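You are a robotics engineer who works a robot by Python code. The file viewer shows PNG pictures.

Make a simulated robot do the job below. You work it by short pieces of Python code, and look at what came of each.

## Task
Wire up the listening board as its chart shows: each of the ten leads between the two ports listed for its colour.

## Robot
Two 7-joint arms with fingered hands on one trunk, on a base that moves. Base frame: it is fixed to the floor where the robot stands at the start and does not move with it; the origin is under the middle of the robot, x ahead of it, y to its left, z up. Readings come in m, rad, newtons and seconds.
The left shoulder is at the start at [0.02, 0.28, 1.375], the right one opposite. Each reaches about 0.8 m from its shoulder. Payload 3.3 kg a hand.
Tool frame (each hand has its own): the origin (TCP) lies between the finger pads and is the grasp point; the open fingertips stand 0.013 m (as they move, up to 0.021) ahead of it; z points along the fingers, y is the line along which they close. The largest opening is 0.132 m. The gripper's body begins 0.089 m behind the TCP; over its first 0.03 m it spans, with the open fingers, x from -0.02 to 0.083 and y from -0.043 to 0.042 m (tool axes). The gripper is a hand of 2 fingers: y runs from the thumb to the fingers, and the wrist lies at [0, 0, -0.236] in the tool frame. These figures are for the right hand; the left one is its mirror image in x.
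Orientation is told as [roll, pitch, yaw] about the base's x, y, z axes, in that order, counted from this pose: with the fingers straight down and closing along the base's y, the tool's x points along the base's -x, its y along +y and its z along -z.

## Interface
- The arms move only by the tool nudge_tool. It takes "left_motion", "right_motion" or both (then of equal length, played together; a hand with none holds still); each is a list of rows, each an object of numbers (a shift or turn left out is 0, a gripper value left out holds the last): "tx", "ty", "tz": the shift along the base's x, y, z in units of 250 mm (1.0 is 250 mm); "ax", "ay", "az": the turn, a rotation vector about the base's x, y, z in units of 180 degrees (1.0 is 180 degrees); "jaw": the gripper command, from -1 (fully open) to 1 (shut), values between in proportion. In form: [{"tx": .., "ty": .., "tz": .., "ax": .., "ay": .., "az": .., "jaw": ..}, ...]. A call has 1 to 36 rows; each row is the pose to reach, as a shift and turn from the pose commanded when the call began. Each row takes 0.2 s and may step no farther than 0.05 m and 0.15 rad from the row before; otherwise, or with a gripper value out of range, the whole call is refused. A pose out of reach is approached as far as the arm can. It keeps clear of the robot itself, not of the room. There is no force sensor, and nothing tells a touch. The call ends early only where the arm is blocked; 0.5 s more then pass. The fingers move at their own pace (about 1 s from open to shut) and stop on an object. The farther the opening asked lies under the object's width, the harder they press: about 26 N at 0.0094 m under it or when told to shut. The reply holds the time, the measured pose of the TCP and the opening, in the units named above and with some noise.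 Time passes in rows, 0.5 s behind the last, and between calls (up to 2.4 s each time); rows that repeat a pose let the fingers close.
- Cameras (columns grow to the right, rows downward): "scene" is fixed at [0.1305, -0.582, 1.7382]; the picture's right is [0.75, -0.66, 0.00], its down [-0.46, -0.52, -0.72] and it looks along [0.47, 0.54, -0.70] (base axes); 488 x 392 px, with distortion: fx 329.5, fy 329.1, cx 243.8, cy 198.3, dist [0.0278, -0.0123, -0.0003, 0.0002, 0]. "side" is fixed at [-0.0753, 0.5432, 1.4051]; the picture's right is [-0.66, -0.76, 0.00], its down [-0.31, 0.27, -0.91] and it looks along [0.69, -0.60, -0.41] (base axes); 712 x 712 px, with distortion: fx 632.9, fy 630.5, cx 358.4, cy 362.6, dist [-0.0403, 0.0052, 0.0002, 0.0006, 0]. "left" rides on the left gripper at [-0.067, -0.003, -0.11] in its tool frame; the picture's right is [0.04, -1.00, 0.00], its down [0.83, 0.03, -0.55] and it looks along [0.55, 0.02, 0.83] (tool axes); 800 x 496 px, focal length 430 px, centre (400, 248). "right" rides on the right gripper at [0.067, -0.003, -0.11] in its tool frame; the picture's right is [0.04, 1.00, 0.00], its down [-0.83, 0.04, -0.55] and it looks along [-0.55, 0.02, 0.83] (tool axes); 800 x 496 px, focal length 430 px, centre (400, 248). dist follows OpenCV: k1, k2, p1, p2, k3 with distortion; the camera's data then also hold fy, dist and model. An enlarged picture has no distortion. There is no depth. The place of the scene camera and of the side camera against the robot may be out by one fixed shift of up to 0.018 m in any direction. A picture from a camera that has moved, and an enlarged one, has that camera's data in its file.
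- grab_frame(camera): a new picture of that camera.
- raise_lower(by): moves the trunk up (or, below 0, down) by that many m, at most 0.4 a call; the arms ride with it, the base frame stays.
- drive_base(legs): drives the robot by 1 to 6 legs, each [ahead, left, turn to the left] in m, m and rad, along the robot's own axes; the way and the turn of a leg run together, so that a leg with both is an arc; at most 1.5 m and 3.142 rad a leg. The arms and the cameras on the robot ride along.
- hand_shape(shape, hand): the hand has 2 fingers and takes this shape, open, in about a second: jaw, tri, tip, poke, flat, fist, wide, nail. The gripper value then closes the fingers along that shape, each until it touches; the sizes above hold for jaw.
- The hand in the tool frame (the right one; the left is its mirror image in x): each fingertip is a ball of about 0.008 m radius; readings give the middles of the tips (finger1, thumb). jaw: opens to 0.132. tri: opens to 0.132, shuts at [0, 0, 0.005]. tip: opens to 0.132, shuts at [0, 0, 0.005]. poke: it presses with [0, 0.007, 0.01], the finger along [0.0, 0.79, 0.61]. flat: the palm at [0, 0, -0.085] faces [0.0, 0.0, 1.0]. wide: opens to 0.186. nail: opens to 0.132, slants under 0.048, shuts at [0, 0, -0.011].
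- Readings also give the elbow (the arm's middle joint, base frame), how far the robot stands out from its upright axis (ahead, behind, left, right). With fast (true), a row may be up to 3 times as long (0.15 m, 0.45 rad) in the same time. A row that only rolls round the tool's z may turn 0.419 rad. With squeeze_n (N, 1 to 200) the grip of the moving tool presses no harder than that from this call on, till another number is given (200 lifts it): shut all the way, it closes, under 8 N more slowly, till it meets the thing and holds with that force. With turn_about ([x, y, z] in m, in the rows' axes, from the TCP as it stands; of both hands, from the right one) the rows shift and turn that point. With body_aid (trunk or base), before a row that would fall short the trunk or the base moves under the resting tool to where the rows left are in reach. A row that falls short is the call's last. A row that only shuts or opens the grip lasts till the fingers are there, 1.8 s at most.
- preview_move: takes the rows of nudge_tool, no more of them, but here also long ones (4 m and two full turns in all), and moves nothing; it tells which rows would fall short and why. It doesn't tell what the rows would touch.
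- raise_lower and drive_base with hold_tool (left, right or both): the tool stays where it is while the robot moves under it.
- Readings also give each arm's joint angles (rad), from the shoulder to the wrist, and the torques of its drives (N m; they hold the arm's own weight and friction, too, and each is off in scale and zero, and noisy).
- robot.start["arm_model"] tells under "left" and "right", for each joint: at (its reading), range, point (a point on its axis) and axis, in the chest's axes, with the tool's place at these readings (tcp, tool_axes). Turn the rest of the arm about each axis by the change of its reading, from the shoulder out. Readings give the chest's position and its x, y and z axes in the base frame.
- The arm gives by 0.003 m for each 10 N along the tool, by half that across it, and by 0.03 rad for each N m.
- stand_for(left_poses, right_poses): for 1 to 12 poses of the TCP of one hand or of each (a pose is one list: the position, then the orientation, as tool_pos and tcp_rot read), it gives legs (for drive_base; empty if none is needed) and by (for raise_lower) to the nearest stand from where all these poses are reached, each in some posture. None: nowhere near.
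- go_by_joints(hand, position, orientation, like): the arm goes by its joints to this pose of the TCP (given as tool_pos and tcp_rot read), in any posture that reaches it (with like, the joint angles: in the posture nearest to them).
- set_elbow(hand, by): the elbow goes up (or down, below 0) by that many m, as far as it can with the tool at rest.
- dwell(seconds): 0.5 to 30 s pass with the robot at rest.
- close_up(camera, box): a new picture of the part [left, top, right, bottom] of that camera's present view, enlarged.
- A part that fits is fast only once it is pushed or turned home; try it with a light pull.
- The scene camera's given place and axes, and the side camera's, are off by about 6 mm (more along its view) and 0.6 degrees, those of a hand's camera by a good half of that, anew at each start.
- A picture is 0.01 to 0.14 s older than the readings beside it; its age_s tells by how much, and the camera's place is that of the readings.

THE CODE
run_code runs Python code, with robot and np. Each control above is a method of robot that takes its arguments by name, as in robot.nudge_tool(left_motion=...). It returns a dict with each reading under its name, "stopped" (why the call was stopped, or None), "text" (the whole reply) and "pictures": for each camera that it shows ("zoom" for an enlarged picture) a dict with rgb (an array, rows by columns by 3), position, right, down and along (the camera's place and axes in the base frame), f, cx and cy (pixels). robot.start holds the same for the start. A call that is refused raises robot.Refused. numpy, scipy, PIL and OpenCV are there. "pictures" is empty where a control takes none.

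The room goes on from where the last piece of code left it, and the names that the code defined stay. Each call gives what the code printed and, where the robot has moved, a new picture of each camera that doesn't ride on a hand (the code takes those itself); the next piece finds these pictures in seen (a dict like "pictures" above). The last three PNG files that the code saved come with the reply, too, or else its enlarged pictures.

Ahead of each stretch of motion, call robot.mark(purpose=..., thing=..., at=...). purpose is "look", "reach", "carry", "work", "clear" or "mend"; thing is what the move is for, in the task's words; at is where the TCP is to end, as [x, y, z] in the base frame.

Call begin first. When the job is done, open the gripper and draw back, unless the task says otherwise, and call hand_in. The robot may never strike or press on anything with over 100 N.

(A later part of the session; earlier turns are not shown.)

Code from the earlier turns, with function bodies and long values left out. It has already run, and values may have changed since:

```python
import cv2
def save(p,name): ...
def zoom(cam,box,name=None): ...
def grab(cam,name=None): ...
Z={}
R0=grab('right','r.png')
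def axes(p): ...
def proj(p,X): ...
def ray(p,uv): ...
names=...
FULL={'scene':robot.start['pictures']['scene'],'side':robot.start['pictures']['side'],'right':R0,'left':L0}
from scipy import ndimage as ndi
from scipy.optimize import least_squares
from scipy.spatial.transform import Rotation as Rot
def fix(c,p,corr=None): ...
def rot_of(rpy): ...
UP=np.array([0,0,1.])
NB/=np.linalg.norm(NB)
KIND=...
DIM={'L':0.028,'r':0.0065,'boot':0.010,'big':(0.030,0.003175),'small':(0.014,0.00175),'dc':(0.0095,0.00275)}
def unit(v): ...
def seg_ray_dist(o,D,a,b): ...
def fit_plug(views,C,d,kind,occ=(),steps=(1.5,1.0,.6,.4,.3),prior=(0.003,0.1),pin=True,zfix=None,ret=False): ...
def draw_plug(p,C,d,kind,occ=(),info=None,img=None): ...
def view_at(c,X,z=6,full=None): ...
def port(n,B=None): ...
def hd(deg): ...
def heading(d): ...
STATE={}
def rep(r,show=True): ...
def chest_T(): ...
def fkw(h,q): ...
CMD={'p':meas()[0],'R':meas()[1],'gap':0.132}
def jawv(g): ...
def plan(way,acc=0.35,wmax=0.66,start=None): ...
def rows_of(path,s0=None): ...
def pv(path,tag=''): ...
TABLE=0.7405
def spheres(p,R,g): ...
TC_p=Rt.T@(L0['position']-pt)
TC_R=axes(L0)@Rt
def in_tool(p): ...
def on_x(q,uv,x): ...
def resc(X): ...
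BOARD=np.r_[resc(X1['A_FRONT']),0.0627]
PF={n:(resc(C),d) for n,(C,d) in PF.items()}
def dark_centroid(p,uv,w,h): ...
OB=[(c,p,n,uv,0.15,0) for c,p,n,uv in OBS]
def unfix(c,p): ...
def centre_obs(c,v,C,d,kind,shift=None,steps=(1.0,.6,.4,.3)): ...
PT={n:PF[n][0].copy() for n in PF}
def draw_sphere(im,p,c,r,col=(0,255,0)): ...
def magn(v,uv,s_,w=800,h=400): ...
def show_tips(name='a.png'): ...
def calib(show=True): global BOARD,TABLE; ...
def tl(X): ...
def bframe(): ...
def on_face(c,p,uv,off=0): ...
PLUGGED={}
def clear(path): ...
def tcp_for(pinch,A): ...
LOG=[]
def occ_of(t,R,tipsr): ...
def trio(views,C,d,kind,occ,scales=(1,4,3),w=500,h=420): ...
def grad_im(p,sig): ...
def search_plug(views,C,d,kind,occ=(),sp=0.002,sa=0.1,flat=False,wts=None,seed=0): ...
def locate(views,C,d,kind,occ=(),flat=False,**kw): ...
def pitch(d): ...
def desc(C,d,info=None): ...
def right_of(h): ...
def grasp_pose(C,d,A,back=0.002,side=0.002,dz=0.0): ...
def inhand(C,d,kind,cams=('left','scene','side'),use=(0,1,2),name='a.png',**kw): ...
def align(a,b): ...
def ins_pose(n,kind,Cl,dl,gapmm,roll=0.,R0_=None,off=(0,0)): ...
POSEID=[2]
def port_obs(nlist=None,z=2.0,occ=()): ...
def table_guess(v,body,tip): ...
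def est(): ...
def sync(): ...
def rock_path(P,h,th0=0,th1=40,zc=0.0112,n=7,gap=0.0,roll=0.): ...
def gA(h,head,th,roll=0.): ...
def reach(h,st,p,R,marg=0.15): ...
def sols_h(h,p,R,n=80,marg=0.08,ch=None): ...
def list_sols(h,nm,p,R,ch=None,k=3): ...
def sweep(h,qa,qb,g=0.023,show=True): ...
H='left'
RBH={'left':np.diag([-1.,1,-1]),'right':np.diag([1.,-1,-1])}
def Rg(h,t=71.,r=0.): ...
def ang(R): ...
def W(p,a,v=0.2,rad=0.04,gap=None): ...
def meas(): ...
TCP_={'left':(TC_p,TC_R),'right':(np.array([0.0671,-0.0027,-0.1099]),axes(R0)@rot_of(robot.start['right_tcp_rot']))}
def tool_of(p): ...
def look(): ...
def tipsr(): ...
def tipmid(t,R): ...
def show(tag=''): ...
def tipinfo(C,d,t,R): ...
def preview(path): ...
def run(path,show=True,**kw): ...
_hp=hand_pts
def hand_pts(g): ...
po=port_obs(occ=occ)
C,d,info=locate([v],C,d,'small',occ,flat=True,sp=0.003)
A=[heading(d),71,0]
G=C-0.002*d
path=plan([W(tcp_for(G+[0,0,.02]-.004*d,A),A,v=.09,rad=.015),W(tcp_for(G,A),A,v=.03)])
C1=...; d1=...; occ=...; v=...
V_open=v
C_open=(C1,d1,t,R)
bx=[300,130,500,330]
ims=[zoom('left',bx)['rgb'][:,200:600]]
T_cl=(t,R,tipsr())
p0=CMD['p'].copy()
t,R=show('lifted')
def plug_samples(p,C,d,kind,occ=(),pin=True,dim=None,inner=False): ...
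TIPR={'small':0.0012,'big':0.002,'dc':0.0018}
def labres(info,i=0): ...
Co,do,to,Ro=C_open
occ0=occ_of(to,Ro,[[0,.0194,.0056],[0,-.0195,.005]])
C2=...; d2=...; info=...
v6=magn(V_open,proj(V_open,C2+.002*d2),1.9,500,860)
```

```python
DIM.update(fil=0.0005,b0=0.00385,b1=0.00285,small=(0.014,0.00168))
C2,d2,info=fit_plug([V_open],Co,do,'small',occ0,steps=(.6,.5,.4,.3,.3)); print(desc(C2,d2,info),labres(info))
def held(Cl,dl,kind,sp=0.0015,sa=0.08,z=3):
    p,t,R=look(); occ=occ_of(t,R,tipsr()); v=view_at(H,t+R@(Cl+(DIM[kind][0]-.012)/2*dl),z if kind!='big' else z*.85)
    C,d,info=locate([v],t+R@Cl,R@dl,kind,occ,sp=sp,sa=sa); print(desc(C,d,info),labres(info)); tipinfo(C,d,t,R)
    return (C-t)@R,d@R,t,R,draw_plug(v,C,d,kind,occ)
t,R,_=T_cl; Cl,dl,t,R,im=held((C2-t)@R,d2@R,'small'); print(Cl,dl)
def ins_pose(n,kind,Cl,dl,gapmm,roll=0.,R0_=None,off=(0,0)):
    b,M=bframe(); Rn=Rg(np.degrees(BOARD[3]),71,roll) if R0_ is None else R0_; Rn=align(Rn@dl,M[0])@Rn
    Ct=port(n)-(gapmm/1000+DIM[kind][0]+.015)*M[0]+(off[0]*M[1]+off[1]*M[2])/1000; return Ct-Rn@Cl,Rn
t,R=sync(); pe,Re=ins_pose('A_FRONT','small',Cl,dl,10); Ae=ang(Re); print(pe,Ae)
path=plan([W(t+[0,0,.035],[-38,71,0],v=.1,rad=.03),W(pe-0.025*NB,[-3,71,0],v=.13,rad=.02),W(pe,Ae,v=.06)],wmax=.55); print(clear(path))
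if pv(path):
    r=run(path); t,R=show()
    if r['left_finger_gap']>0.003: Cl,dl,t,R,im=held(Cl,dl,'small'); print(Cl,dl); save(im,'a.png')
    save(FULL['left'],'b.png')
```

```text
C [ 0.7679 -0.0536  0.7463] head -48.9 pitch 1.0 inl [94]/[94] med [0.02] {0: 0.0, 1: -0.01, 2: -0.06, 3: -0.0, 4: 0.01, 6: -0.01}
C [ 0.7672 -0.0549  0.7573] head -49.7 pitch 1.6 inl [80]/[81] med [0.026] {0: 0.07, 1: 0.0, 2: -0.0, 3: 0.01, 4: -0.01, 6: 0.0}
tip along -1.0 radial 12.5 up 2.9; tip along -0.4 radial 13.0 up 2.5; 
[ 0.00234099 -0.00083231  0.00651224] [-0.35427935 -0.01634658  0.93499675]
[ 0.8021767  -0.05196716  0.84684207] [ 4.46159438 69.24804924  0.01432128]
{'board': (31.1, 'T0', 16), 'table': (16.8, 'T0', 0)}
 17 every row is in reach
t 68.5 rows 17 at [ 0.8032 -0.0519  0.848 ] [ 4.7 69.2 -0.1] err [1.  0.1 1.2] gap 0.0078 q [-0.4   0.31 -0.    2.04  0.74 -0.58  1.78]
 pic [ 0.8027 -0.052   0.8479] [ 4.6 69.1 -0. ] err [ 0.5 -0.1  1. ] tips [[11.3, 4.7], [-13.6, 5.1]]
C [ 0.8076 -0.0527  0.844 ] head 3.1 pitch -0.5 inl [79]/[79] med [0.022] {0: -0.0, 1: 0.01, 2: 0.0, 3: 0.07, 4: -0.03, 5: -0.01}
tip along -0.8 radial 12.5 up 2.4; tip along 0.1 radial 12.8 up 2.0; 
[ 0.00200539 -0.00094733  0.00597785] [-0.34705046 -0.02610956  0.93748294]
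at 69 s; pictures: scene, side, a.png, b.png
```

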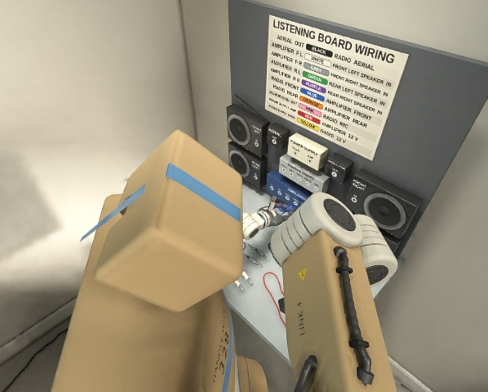

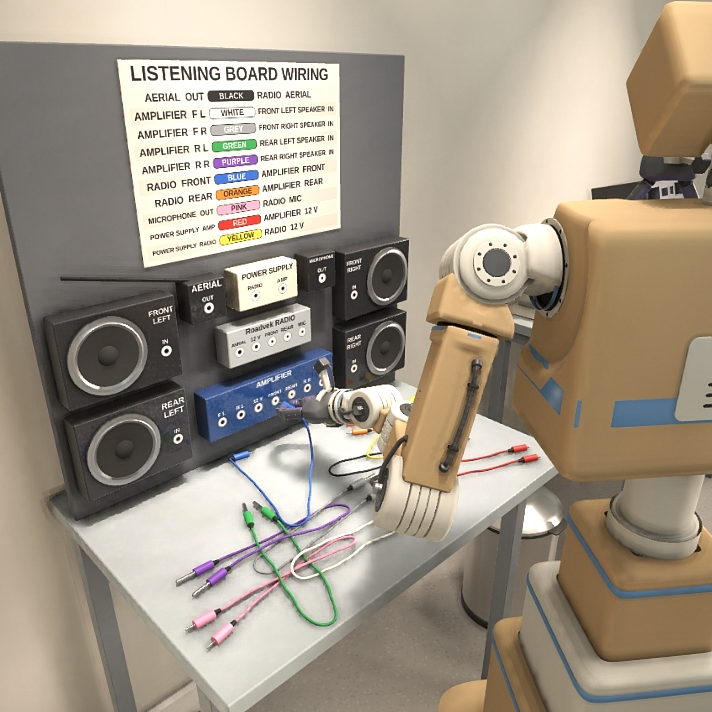

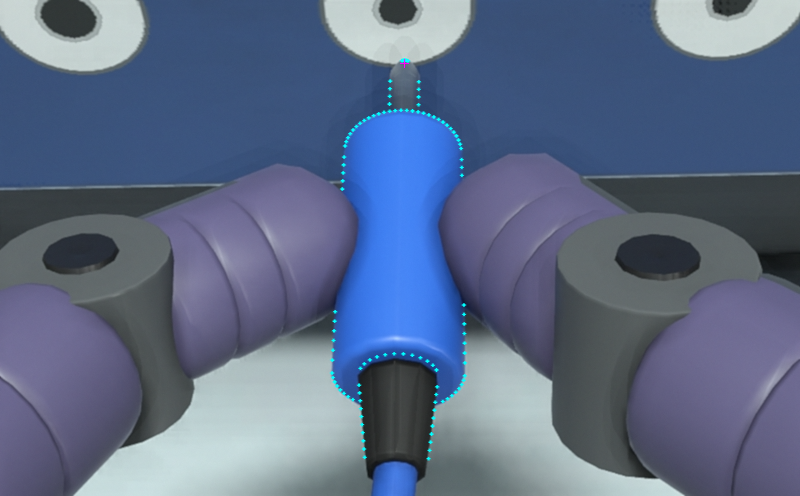

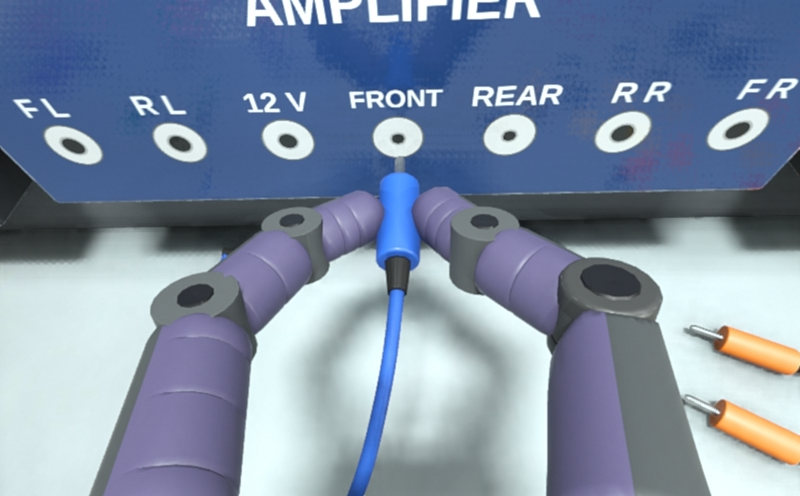

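```python
def occ_of(t,R,tp,arm=False):
    (xf,yf,zf),(xt,yt,zt)=tp; g=yf-yt-0.016; k=(g-0.0234)/2; o=[]
    for J in([(yf,zf),(yf+.0164-.4*k,-.0102-.3*k),(.047+.35*k,-.041),(.03,-.085)],[(yt,zt),(yt-.0096+.4*k,-.0148),(-.049-.4*k,-.042),(-.03,-.085)]):
        P=[t+R@np.array([0,y,z]) for y,z in J]; o+=[(P[0],P[1],0.0088),(P[1],P[2],0.0115),(P[2],P[3],0.013)]
    if arm:
        o+=[(t+R@np.array([0,y,-.105]),t+R@np.array([0,y*.3,-.17]),.028) for y in(-.02,.02)]
        sx=-1 if H=='left' else 1; o.append((t+R@np.array([sx*.03,0,-.13]),t+R@np.array([sx*.07,0,-.11]),.02))
        for h in('left','right'):
            x,T,P,A=fkw(h,STATE[h+'_joint angles']); o+=[(P[6],P[5],.045),(P[5],P[4],.05),(P[4],P[3],.055),(P[3],P[1],.06)]
    return o
def cam_to_board(po,show=True):
    """shift (and slightly turn) the hand camera so that the ports it sees fit the board"""
    vs=[fix(H,c_) for c_,n,uv in po]
    def mv(v,x):
        q=dict(v); q['position']=v['position']+x[:3]; q['right'],q['down'],q['along']=axes(v)@Rot.from_rotvec(x[3:]).as_matrix().T; return q
    def f(x): return np.r_[np.concatenate([(proj(mv(v,x),port(n))-uv)/0.35 for v,(c_,n,uv) in zip(vs,po)]),x[:3]/0.0015,x[3:]/0.0015]
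    s=least_squares(f,np.zeros(6),x_scale=1e-3,loss='soft_l1'); 
    if show: print('ports',[n for _,n,_ in po],'cam shift',(s.x*1000).round(1),'rms',np.sqrt((s.fun[:-6]**2).mean()).round(1))
    return (lambda v: mv(v,s.x)),s.x
def rel(n,C,d,kind):
    b,M=bframe(); T=(C+(.015+DIM[kind][0])*d-port(n))@M.T*1000; dd=d@M.T
    return np.array([-T[0],T[1],T[2],np.degrees(np.arctan2(dd[1],dd[0])),np.degrees(np.arcsin(dd[2]))])
def fmt(e): return f"gap {e[0]:.1f} left {e[1]:.2f} up {e[2]:.2f} yaw {e[3]:.1f} pitch {e[4]:.1f}"
def at_port(n,kind,Cl,dl,others=('side','scene'),name='a.png',pin=True,keep=True,sp=0.0015,sa=0.06):
    p,t,R=look(); occ=occ_of(t,R,tipsr()); po=port_obs(occ=occ)
    mv,x=cam_to_board(po) if len(po) else (lambda v:v,np.zeros(6))
    if keep and len(po)>=3:
        POSEID[0]+=1; OB.extend([(H,c_,m,uv,0.4,POSEID[0]) for c_,m,uv in po])
    Rx=Rot.from_rotvec(x[3:]).as_matrix(); c0=fix(H,p)['position']; t2=c0+x[:3]+Rx@(t-c0); R2=Rx@R
    v=mv(view_at(H,t+R@(Cl+(DIM[kind][0]-.004)/2*dl),2.7 if kind!='big' else 2.3)); occ=occ_of(t2,R2,tipsr(),True)
    C,d,info=locate([v],t2+R2@Cl,R2@dl,kind,occ[:6],sp=sp,sa=sa); print('hand only:',fmt(rel(n,C,d,kind)),info['inl'],info['n']); e1=(C,d)
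    vw=[v]
    for c in others:
        w=view_at(c,C+.012*d,6)
        if len(plug_samples(w,C,d,kind,occ)[0])>=8: vw.append(w)
    if len(vw)>1:
        occ2=occ
        C,d=search_plug(vw,C,d,kind,occ2,sp=0.0008,sa=0.025); C,d,info=fit_plug(vw,C,d,kind,occ2,steps=(.4,.3,.3),prior=(0.002,0.05)); print('joint:    ',fmt(rel(n,C,d,kind)),info['inl'],info['n'],info['med'])
    tipinfo(C,d,t2,R2); ims=[]
    for w in vw:
        sc=w['f']/np.linalg.norm(C-w['position'])/1000; m=magn(w,proj(w,C+(DIM[kind][0]/2+.004)*d),(8.5 if kind!='big' else 7.5)/sc,480,480); im=draw_plug(m,C,d,kind,occ)
        q=proj(m,port(n)); cv2.drawMarker(im,(int(q[0]),int(q[1])),(255,0,0),cv2.MARKER_CROSS,8,1); ims.append(im)
    save(np.hstack(ims),name); return C,d,t2,R2,e1
C,d,t,R,e1=at_port('A_FRONT','small',Cl,dl)
```

```text
ports ['A_FL', 'A_RL', 'A_12', 'A_FRONT', 'A_REAR', 'A_RR', 'A_FR'] cam shift [ 0.5 -0.  -1.4 -1.6  0.  -2.8] rms 0.4
hand only: gap 9.4 left -0.97 up -0.04 yaw -0.6 pitch -0.4 [73] [74]
joint:     gap 9.8 left -0.17 up 1.24 yaw 1.5 pitch 2.1 [52] [52] [0.02]
tip along 0.3 radial 12.6 up 2.4; tip along 0.3 radial 12.7 up 2.1;
at 69 s; pictures: a.png
```

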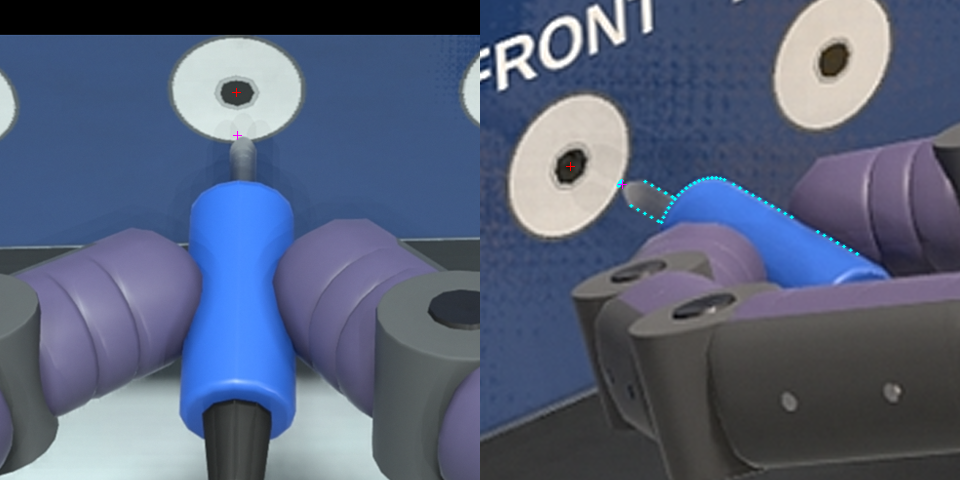

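```python
_ps=plug_samples
def plug_samples(p,C,d,kind,occ=(),pin=True,dim=None,inner=False):
    o=np.array(p['position']); occ=[x for x in occ if min(np.linalg.norm(o-x[0]),np.linalg.norm(o-x[1]))>x[2]+0.035 or x[2]<0.0135]
    if any(np.linalg.norm(o-x[0])<0.16 for x in occ[:1]): occ=occ[:6]
    return _ps(p,C,d,kind,occ,pin,dim,inner)
C,d,t,R,e1=at_port('A_FRONT','small',Cl,dl,keep=False)
```

```text
ports ['A_FL', 'A_RL', 'A_12', 'A_FRONT', 'A_REAR', 'A_RR', 'A_FR'] cam shift [ 0.5 -0.  -1.4 -1.6  0.  -2.8] rms 0.4
hand only: gap 9.4 left -0.97 up -0.05 yaw -0.6 pitch -0.4 [73] [73]
joint:     gap 9.6 left -0.99 up 0.20 yaw -0.6 pitch -0.4 [77, 33] [78, 45] [0.028, 0.067]
tip along -0.5 radial 12.4 up 2.2; tip along 0.4 radial 12.9 up 1.8;
at 69 s; pictures: a.png
```

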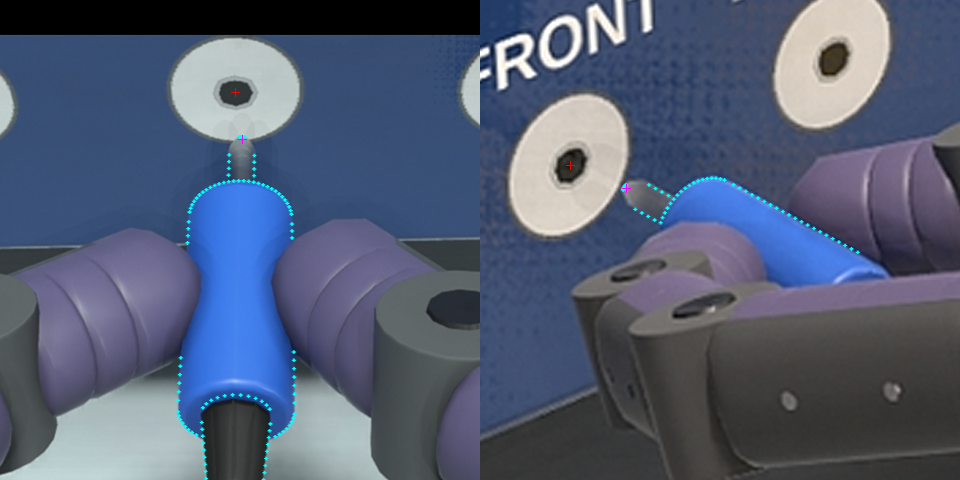

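```python
Cl,dl=(C-t)@R,d@R; CMD.update(p=t.copy(),R=R.copy())
pe,Re=ins_pose('A_FRONT','small',Cl,dl,2,R0_=R)
robot.mark(purpose='work',thing='blue lead',at=list(pe+0.016*NB))
r=run(plan([W(pe,ang(Re),v=.02)])); print(r['left_joint torques'])
C,d,t,R,e1=at_port('A_FRONT','small',Cl,dl)
```

```text
t 69.9 rows 2 at [ 0.81   -0.0504  0.8466] [ 5.1 69.4  0.2] err [-0.8  1.   0.5] gap 0.0078 q [-0.38  0.31  0.    2.02  0.74 -0.58  1.77]
[0.87, 5.31, 3.02, 5.18, 0.1, 0.62, -0.05]
ports ['A_FL', 'A_RL', 'A_12', 'A_FRONT', 'A_REAR', 'A_RR', 'A_FR'] cam shift [ 1.6  0.2 -0.4 -0.8 -0.1 -2.6] rms 0.7
hand only: gap 0.7 left 0.46 up -0.84 yaw -0.3 pitch 3.0 [76] [77]
joint:     gap 2.1 left 0.41 up -0.43 yaw -0.1 pitch 0.1 [73, 43] [74, 45] [0.023, 0.035]
tip along -0.5 radial 12.4 up 2.3; tip along 0.5 radial 12.8 up 1.8;
at 70 s; pictures: scene, side, a.png
```

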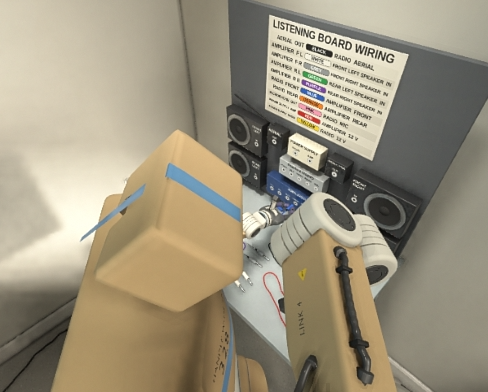

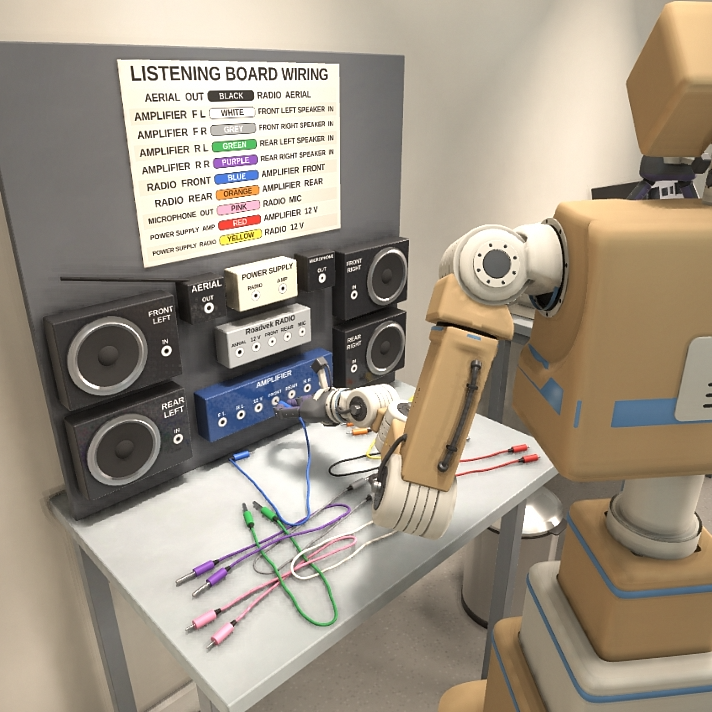

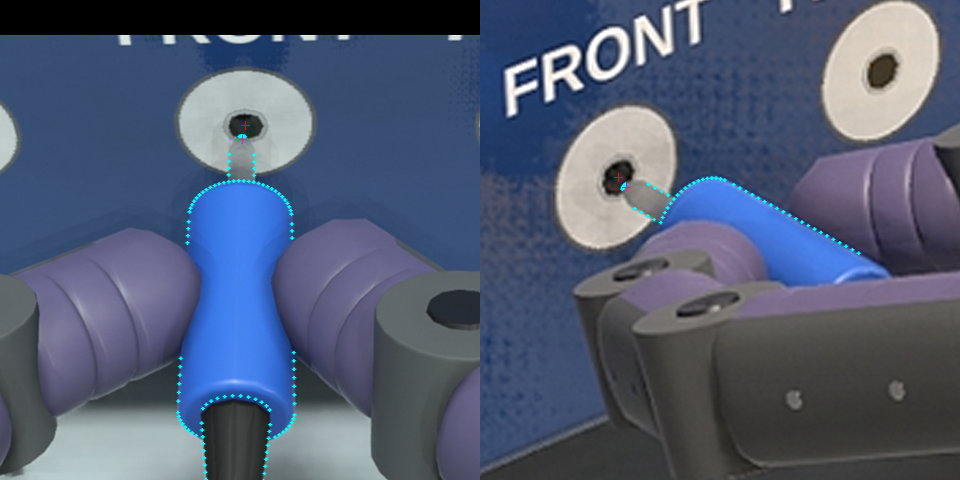

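```python
Cl,dl=(C-t)@R,d@R; CMD.update(p=t.copy(),R=R.copy())
p1,Re=ins_pose('A_FRONT','small',Cl,dl,0,R0_=R); p2,_=ins_pose('A_FRONT','small',Cl,dl,-15.5,R0_=R)
path=plan([W(p1,ang(Re),v=.012,rad=.001),W(p2,ang(Re),v=.016)]); print(len(path))
r=run(path); print(r['left_joint torques'])
C,d,t,R,e1=at_port('A_FRONT','small',Cl,dl,keep=False); print('slip',(((C-t)@R-Cl)*1000).round(1),'behind command',((CMD['p']-t)@NB*1000).round(1))
```

```text
6
t 71.9 rows 6 at [ 0.8234 -0.0497  0.8491] [ 4.9 69.3  0.2] err [-4.9  0.6  2.9] gap 0.0088 q [-0.34  0.35  0.    1.98  0.72 -0.61  1.81]
[4.79, 7.28, 4.31, 5.03, 0.3, 1.54, -0.06]
ports ['A_FL', 'A_RL', 'A_12', 'A_REAR', 'A_RR', 'A_FR'] cam shift [ 0.1  0.4 -1.   0.8  0.1 -2.2] rms 0.3
hand only: gap -10.7 left 0.04 up -0.40 yaw -0.4 pitch 0.5 [68] [70]
joint:     gap -9.8 left 0.01 up 0.10 yaw -0.2 pitch -0.6 [48, 16] [52, 17] [0.034, 0.012]
tip along 0.5 radial 10.6 up 2.2; tip along 0.5 radial 10.7 up 2.3; 
slip [ 0.9  0.6 -1.4] behind command 4.0
at 72 s; pictures: scene, side, a.png
```

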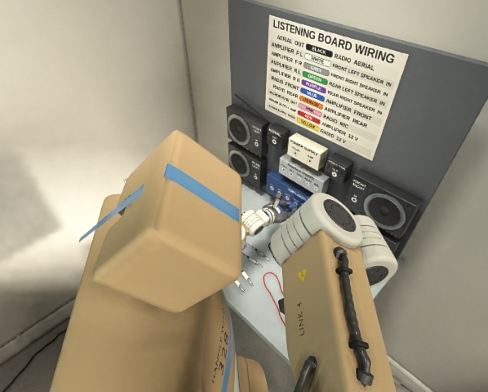

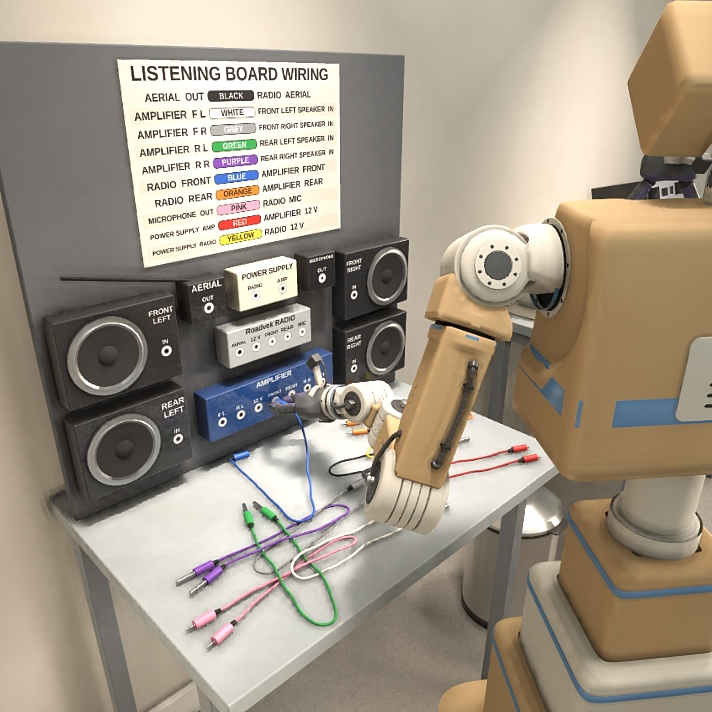

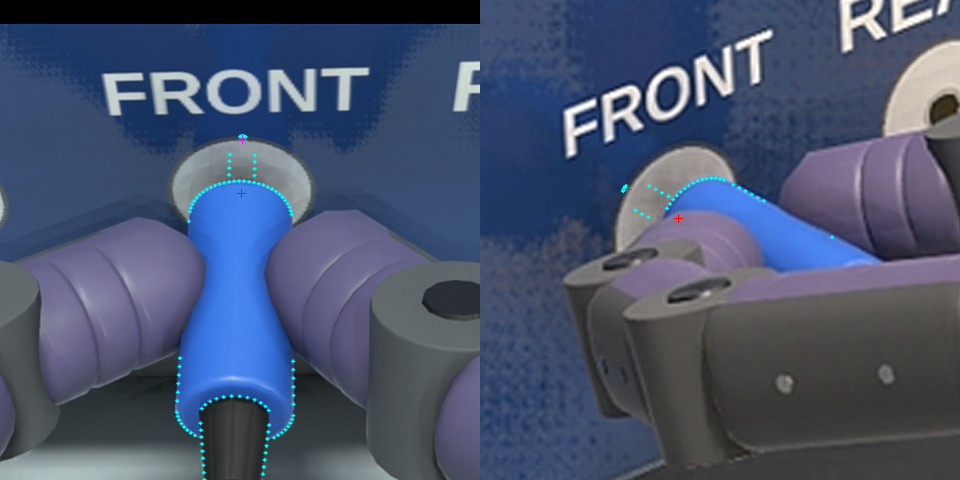

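```python
b_,M=bframe(); NB=M[0]
path=plan([W(CMD['p']+0.005*NB-[0,0,.0005],ang(CMD['R']),v=.01)]); print(len(path))
r=run(path); print(r['left_joint torques'])
C,d,t,R,e1=at_port('A_FRONT','small',(C-t)@R,dl,keep=False,pin=False); print('slip',(((C-t)@R-Cl)*1000).round(1),'behind command',((CMD['p']-t)@NB*1000).round(1))
```

```text
3
t 73.2 rows 3 at [ 0.829  -0.05    0.8472] [ 5.2 69.3  0.3] err [-4.3 -0.   1.5] gap 0.0087 q [-0.32  0.35  0.01  1.96  0.7  -0.61  1.82]
[5.08, 7.81, 4.58, 4.96, 0.1, 1.6, -0.04]
ports ['A_FL', 'A_RL', 'A_12', 'A_REAR', 'A_RR', 'A_FR'] cam shift [ 1.1  0.6 -0.9 -1.2 -0.1 -1.7] rms 0.3
hand only: gap -15.4 left -0.02 up -0.41 yaw -0.3 pitch 1.3 [66] [67]
joint:     gap -14.3 left -0.01 up -0.29 yaw -0.1 pitch -1.4 [70, 24] [72, 29] [0.03, 0.041]
tip along 0.8 radial 10.4 up 1.7; tip along 0.7 radial 10.7 up 1.9; 
slip [ 0.6  0.7 -1.8] behind command 4.2
at 73 s; pictures: scene, side, a.png
```

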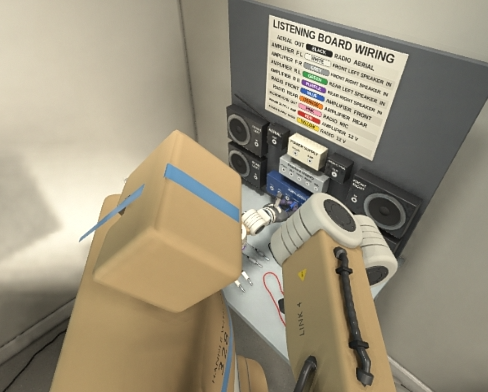

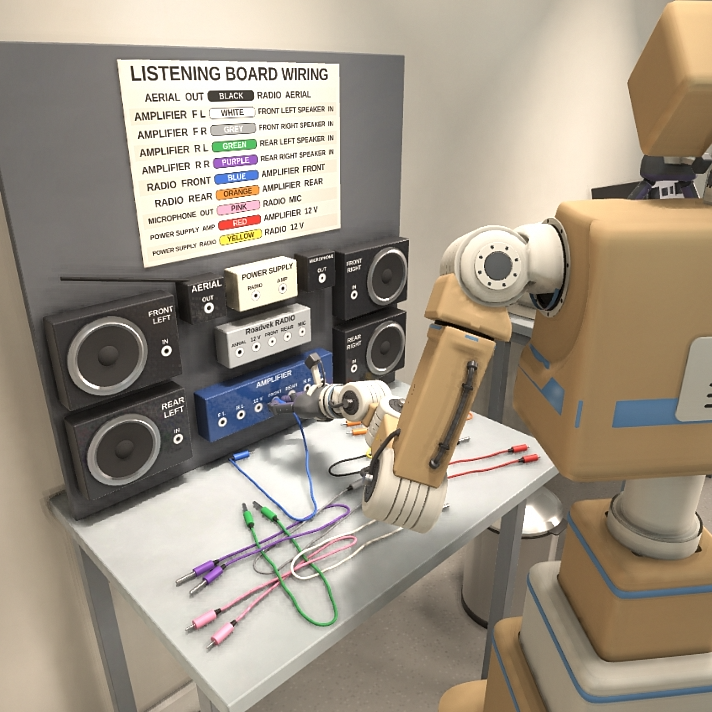

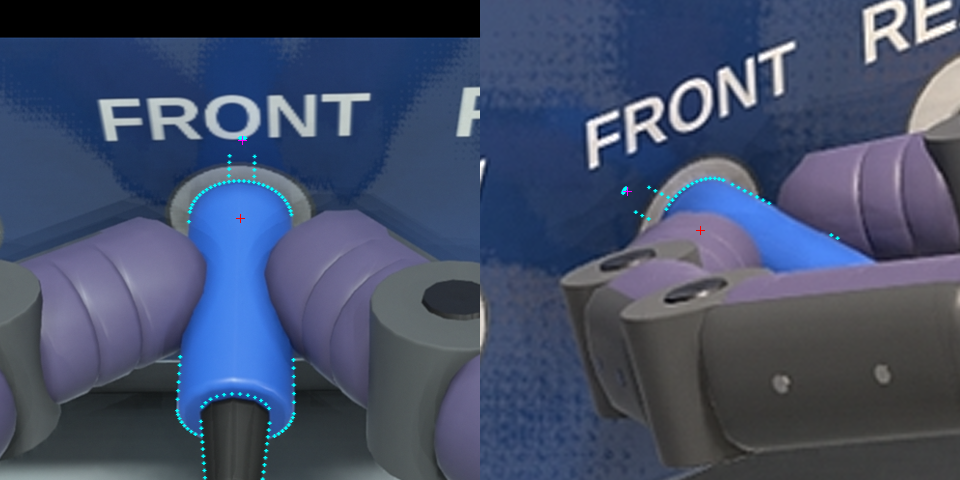

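```python
def seat(n,kind,views=('side',),name='a.png',hand=True,s0=None,verbose=True):
    """depth of a plug that sits in port n, from pictures: only its shift along the axis is sought"""
    b,M=bframe(); p,t,R=look(); vw=[]; occ=occ_of(t,R,tipsr(),True)
    if hand:
        po=port_obs(occ=occ[:6],nlist=[m for m in names if m!=n]); 
        if len(po):
            mv,x=cam_to_board(po,False); vw.append(mv(view_at(H,port(n)-.02*M[0],2.7)))
    vw+=[view_at(c,port(n)-.02*M[0],6) for c in views]; out=[]; ims=[]
    for w in vw:
        ss=np.arange(-1.5,12,.1); sco=[]; C0=port(n)-.015*M[0]; X,u,n2,lab=plug_samples(w,C0-.001*M[0],M[0],kind,occ,pin=False)
        sc=w['f']/np.linalg.norm(C0-w['position'])/1000
        if len(X)<6: out.append(None); continue
        G=grad_im(w,max(.8,.1*sc)); U=(proj(w,X[None]+((1-ss)/1000)[:,None,None]*M[0])-.5).astype(np.float32)
        gx=cv2.remap(G[...,:3],U[...,0],U[...,1],cv2.INTER_LINEAR); gy=cv2.remap(G[...,3:],U[...,0],U[...,1],cv2.INTER_LINEAR)
        gn=np.linalg.norm(gx*n2[None,:,0:1]+gy*n2[None,:,1:2],axis=2); sco=np.log1p(gn/4)[:,np.isin(lab,(1,2,6))].sum(1); s=ss[sco.argmax()]; out.append(round(float(s),1))
        C=C0-s/1000*M[0]; m=magn(w,proj(w,C),8.5/sc,440,440); im=np.ascontiguousarray(m['rgb']).copy(); X,u,_,_=plug_samples(m,C,M[0],kind,occ,pin=False)
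        for q in u: cv2.circle(im,(int(q[0]*16-8),int(q[1]*16-8)),14,(0,255,255),-1,cv2.LINE_AA,4)
        ims.append(im)
    if ims and name: save(np.hstack(ims),name)
    if verbose: print(n,'stands out by mm',out)
    return out
seat('A_FRONT','small')
r=run([(CMD['p']+0.002*NB,CMD['R'],0.0)]*2); print(r['left_joint torques']); seat('A_FRONT','small')
r=run([(CMD['p']-0.005*NB,CMD['R'],0.0),(CMD['p']-0.0085*NB,CMD['R'],0.0)]); print(r['left_joint torques']); seat('A_FRONT','small')
```

```text
A_FRONT stands out by mm [-0.5, -0.6]
t 73.8 rows 2 at [ 0.8293 -0.05    0.8471] [ 5.2 69.3  0.3] err [-6.  -0.1  1.4] gap 0.0088 q [-0.32  0.35  0.01  1.96  0.7  -0.61  1.82]
[5.93, 7.93, 4.87, 4.9, 0.14, 1.71, -0.08]
A_FRONT stands out by mm [-0.5, -0.5]
t 74.7 rows 2 at [ 0.8269 -0.0506  0.8473] [ 5.  69.4  0.2] err [ 0.1 -0.2  1.6] gap 0.0083 q [-0.33  0.35  0.01  1.97  0.71 -0.6   1.81]
[0.48, 4.32, 2.74, 5.44, 0.29, 0.65, -0.1]
A_FRONT stands out by mm [-0.4, -0.5]
at 75 s; pictures: scene, side, a.png
```

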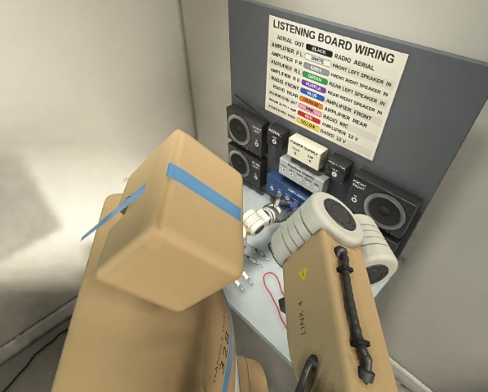

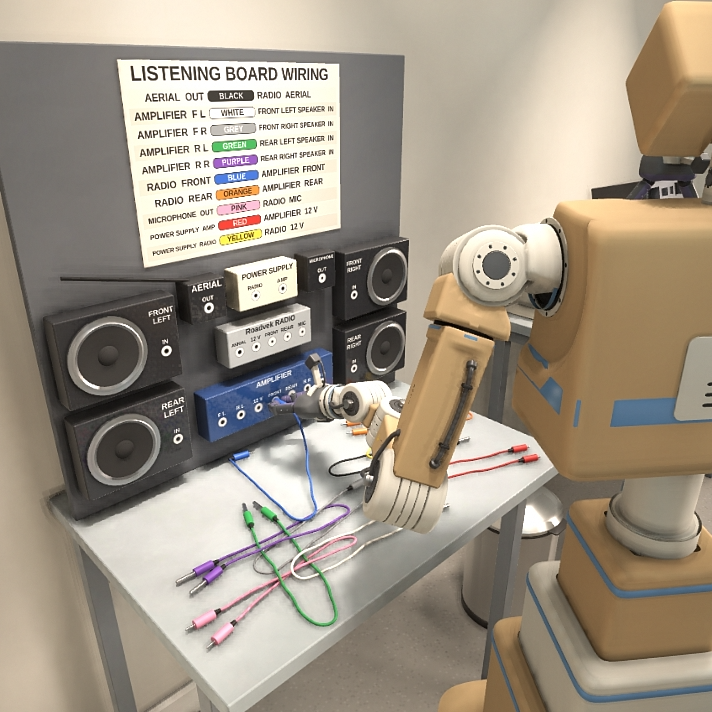

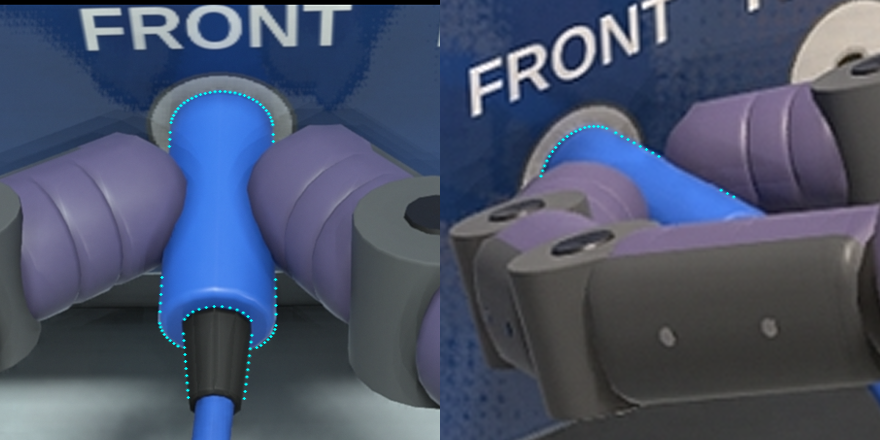

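```python
r=run([(CMD['p']-0.002*NB,CMD['R'],0.0)]*2); print(r['left_joint torques']); seat('A_FRONT','small')
Zs=fix('side',zoom('side',[170,400,370,600])); save(Zs,'b.png')
```

```text
t 75.2 rows 2 at [ 0.8262 -0.0503  0.8476] [ 5.2 69.4  0.2] err [1.4 0.2 1.9] gap 0.0078 q [-0.34  0.34  0.01  1.98  0.71 -0.6   1.81]
[-1.04, 3.2, 1.46, 5.48, 0.12, 0.22, -0.11]
A_FRONT stands out by mm [-0.3, -0.4]
at 75 s; pictures: scene, side, a.png, b.png
```

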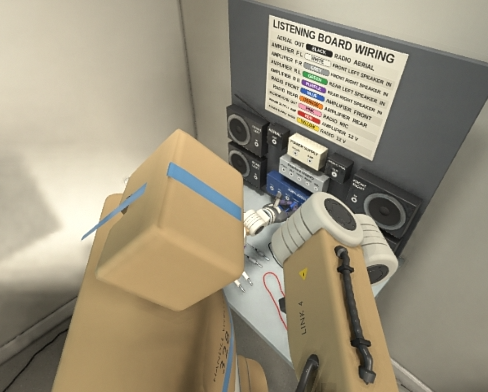

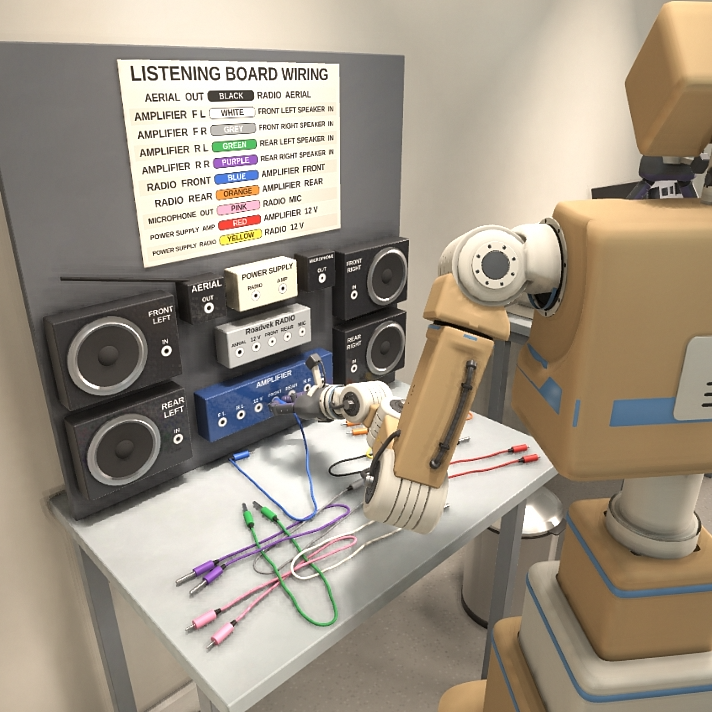

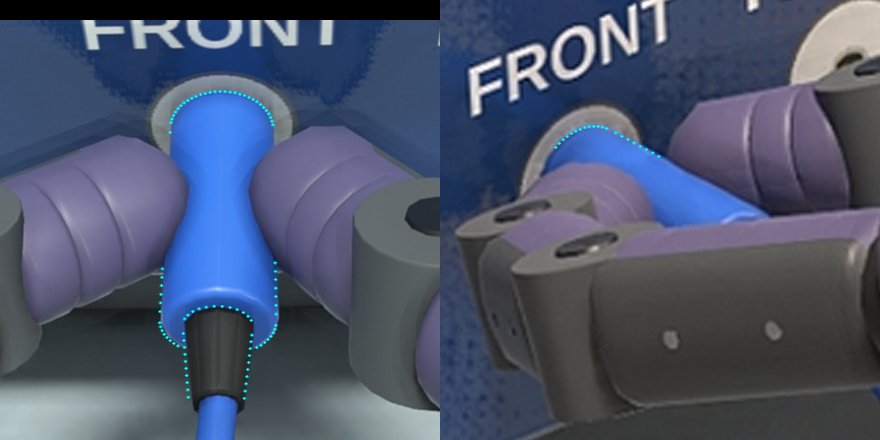

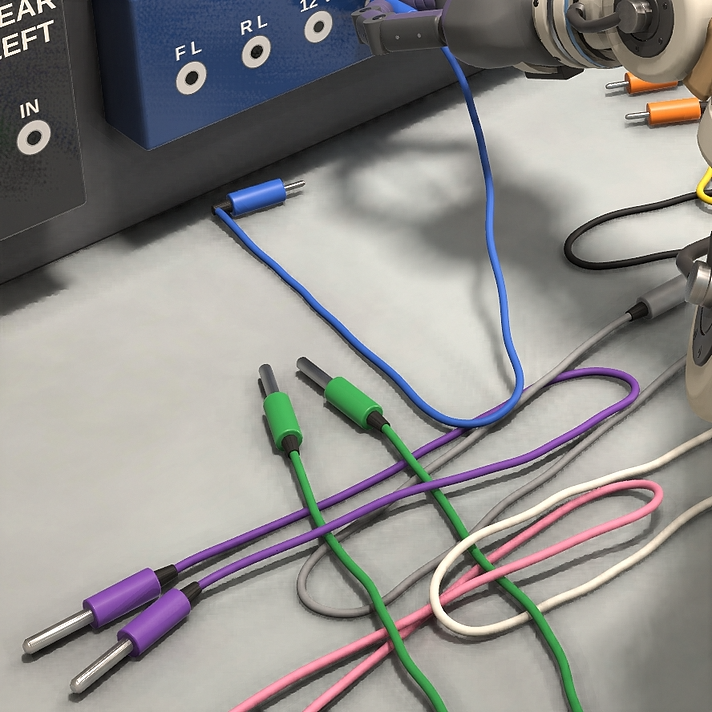

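```python
PLUGGED['A_FRONT']='blue'
def refit(lst,V,name='a.png',cams=('side',)):
    out=[]
    for n,b_,t_ in lst:
        C,d=table_guess(V,b_,t_); k=KIND[n[:-1]]; vw=[view_at(c,C,6) for c in cams]; C,d,info=locate(vw,C,d,k,flat=True,sp=0.0015,sa=0.07); PF[n]=(C,d)
        print(n,desc(C,d,info),'off face',round((BOARD[:3]-C)@NB,3)); out.append(trio(vw[:1],C,d,k,(),(1.3,),300,260))
    save(np.hstack(out),name)
refit([('blue2',(257,196),(304,184)),('green1',(354,401),(300,361)),('green2',(282,421),(265,367)),('purple1',(153,621),(73,688)),('purple2',(123,598),(27,649))],Zs)
for n in PT:
    if n in PF and n[:-1] not in('blue','green','purple'): PF[n]=(PT[n].copy(),PF[n][1])
C,d=PF['blue2']
for hh in(-75,-70,-65,-60,-55):
    A=[hh,71,0]; G=C-0.004*d; G[2]=TABLE+.0084; print(hh,[clear([(tcp_for(G+dz*UP-db*hd(hh),A),Rg(*A),0.028)])['board'][:2] for dz,db in((0,0),(.016,0),(.02,.03))])
```

```text
blue2 C [0.8551 0.03   0.7459] head -98.3 pitch -0.2 inl [95]/[113] med [0.037] off face -0.014
green1 C [0.6699 0.0885 0.7459] head 2.9 pitch 0.4 inl [132]/[153] med [0.017] off face 0.168
green2 C [0.6797 0.1215 0.7459] head -20.1 pitch 0.3 inl [102]/[139] med [0.037] off face 0.156
purple1 C [0.6019 0.2314 0.7459] head 106.1 pitch 0.3 inl [109]/[117] med [0.032] off face 0.227
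purple2 C [0.6234 0.2346 0.7459] head 90.9 pitch 0.2 inl [116]/[122] med [0.023] off face 0.205
-75 [(-28.7, 'wrist'), (-28.7, 'wrist'), (-23.0, 'palm')]
-70 [(-23.0, 'palm'), (-23.0, 'palm'), (-20.8, 'palm')]
-65 [(-19.7, 'palm'), (-19.7, 'palm'), (-11.0, 'F2')]
-60 [(-10.3, 'palm'), (-10.3, 'palm'), (-11.0, 'F2')]
-55 [(-2.5, 'F0'), (-2.5, 'F0'), (-9.0, 'F2')]
at 75 s; pictures: a.png
```

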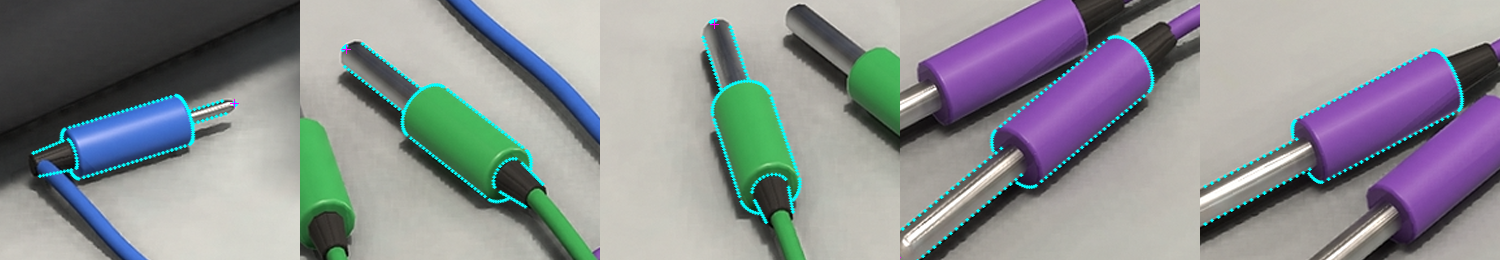

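```python
Zp=fix('side',zoom('side',[150,400,290,540])); save((255*(Zp['rgb']/255)**.6),'a.png')
Zq=fix('scene',zoom('scene',[225,150,320,226])); save((255*(Zq['rgb']/255)**.6),'b.png')
b_,M=bframe()
def on_u(c,p,uv,u):
    o,d=ray(fix(c,p),np.array(uv)+.5); X=o+d*((b_-o)@M[1]+u)/(d@M[1]); return ((X-b_)@M.T*1000).round(1)
print('amp back corner',on_u('side',Z['sp'],(143,466),.149),'radio',on_u('side',Z['sp'],(208,258),.095))
```

```text
amp back corner [ 37.1 149.   56.7] radio [ 36.4  95.  168.7]
at 75 s; pictures: a.png, b.png
```

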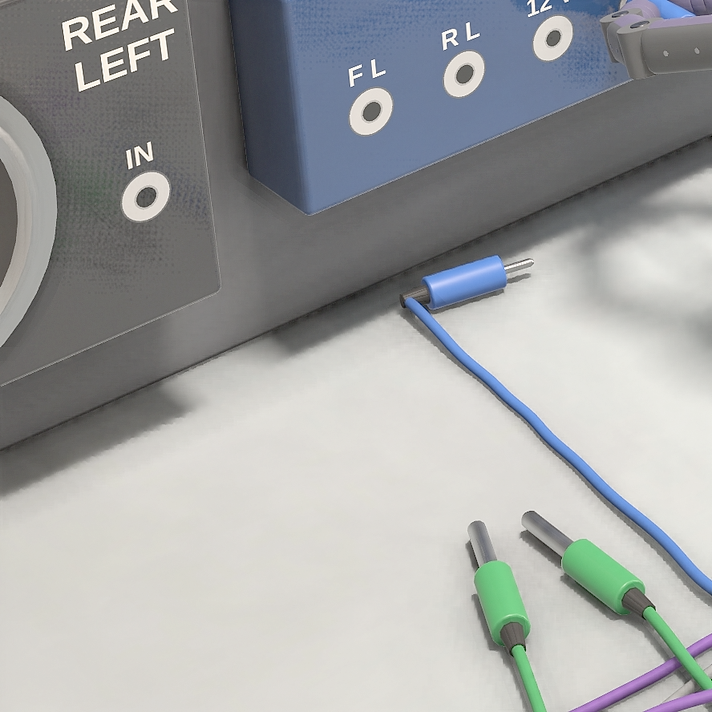

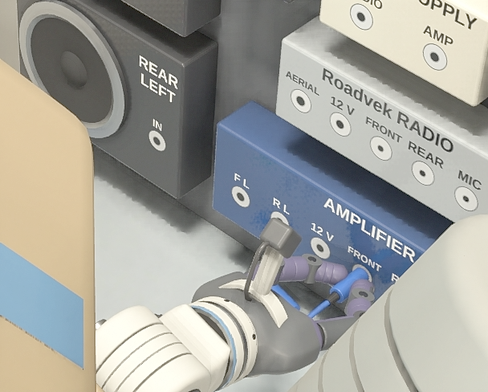

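```python
def on_h(v,uv,hh):
    o,d=ray(v,uv); return o+d*(TABLE+hh-o[2])/d[2]
K0=on_h(Zp,(410,301),.0065); K1=on_h(Zp,(462,357),.005); K2=on_h(Zp,(605,492),.002); print(K0,K1,K2,heading(K0-K1),heading(K0-K2))
_clear=clear
def clear(path):
    o=_clear(path); b,M=bframe()
    for i,(p,R,g) in enumerate(path):
        c,r,nm=hand_pts(max(g,0.013)); d=(0.037-((c@R.T+p-b)@M[0])-r)*1000
        if d.min()<o['board'][0]: o['board']=(round(float(d.min()),1),nm[d.argmin()],i)
    return o
robot.mark(purpose='clear',thing='blue lead',at=list(CMD['p']-0.04*NB))
p0=CMD['p']+0.0015*NB; A0=ang(CMD['R']); Ah=[heading(K0-K1),71,0]; dk=unit((K0-K1)*[1,1,0]); Gk=K0-0.021*dk; Gk[2]=TABLE+.0084
hov=tcp_for(Gk-0.012*dk+[0,0,.022],Ah)
CMD['gap']=0.021; start=dict(p=p0,R=CMD['R'],gap=0.021)
path=[(p0,CMD['R'],0.021)]*2+plan([W(p0-0.04*NB+[0,0,.018],A0,v=.08,rad=.02),W([0.785,0.035,0.85],[8,71,0],v=.15,rad=.04),W(hov-0.015*dk+[0,0,.006],Ah,v=.12,rad=.015),W(hov,Ah,v=.06)],start=start)
print(clear(path[4:]))
if pv(path):
    r=run(path[:7]) if False else None
    robot.mark(purpose='mend',thing='blue lead',at=list(hov))
    r=run(path); t,R=show(); save(FULL['left'],'a.png'); seat('A_FRONT','small',hand=False,name='b.png')
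```

```text
[0.857014   0.05241088 0.7459019 ] [0.81376114 0.05590389 0.7444019 ] [0.71385196 0.05918119 0.7414019 ] -4.617060269336368 -2.7075684954401082
{'board': (30.2, 'F0', 5), 'table': (22.3, 'T0', 8), 'plugs': (10.9, 'T0', 'A_FRONT', 1)}
 13 every row is in reach
t 78.2 rows 13 at [0.8187 0.056  0.7726] [-4.5 71.1 -0.5] err [-0.7 -0.1  1.1] gap 0.0216 q [-0.6   0.57  0.14  1.57  0.41 -0.08  2.38]
 pic [0.819  0.0557 0.7725] [-4.5 71.3 -0.5] err [-0.4 -0.4  1. ] tips [[18.5, 4.9], [-19.6, 3.6]]
A_FRONT stands out by mm [-0.2]
at 78 s; pictures: scene, side, a.png, b.png
```

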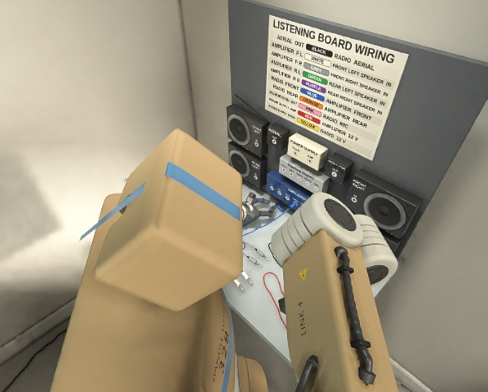

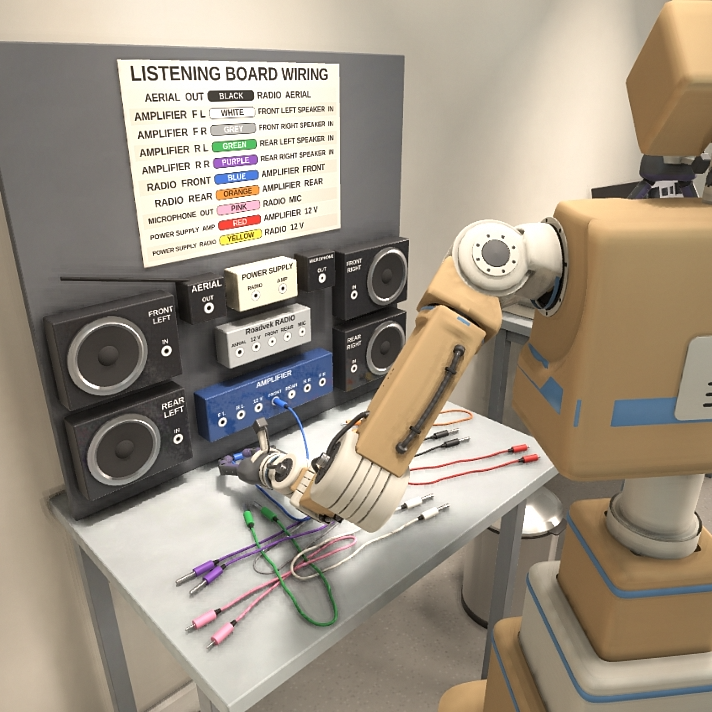

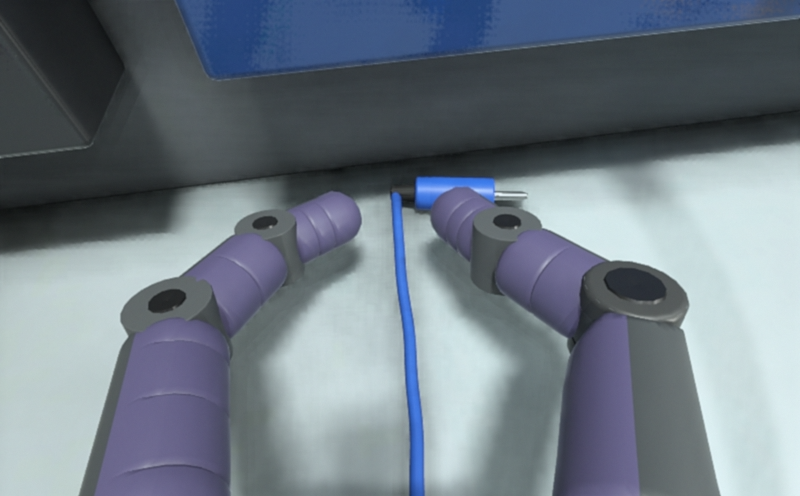

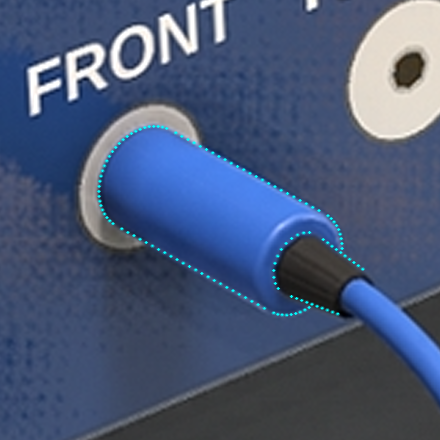

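```python
def blue_mask(v):
    hsv=cv2.cvtColor(np.ascontiguousarray(v['rgb']),cv2.COLOR_RGB2HSV); return (np.abs(hsv[...,0].astype(int)-109)<8)&(hsv[...,1]>130)&(hsv[...,2]>70)
vh=view_at('left',K0-0.03*dk,2.2); mh=ndi.distance_transform_edt(blue_mask(vh)); ms=ndi.distance_transform_edt(blue_mask(Zp))
for s in(0.012,0.02,0.03,0.045,0.06):
    yy,zz=np.meshgrid(np.arange(-.006,.006,.0002),np.arange(0,.012,.0002)); X=K0-s*dk+yy[...,None]*np.cross(UP,dk); X[...,2]=TABLE+zz
    sc=np.minimum(*[ndi.map_coordinates(m,(proj(v,X)-.5)[...,::-1].transpose(2,0,1),order=1)/m_ for m,v,m_ in((mh,vh,2.0),(ms,Zp,1.0))]); w=np.maximum(sc-0.7*sc.max(),0)
    print(s,'left',round((w*yy).sum()/w.sum()*1000,1),'height',round((w*zz).sum()/w.sum()*1000,1))
save(vh,'a.png')
```

```text
0.012 left 0.4 height 7.2
0.02 left 0.1 height 6.4
0.03 left -0.4 height 5.0
0.045 left -1.5 height 3.4
0.06 left -3.2 height 2.6
at 78 s; pictures: a.png
```

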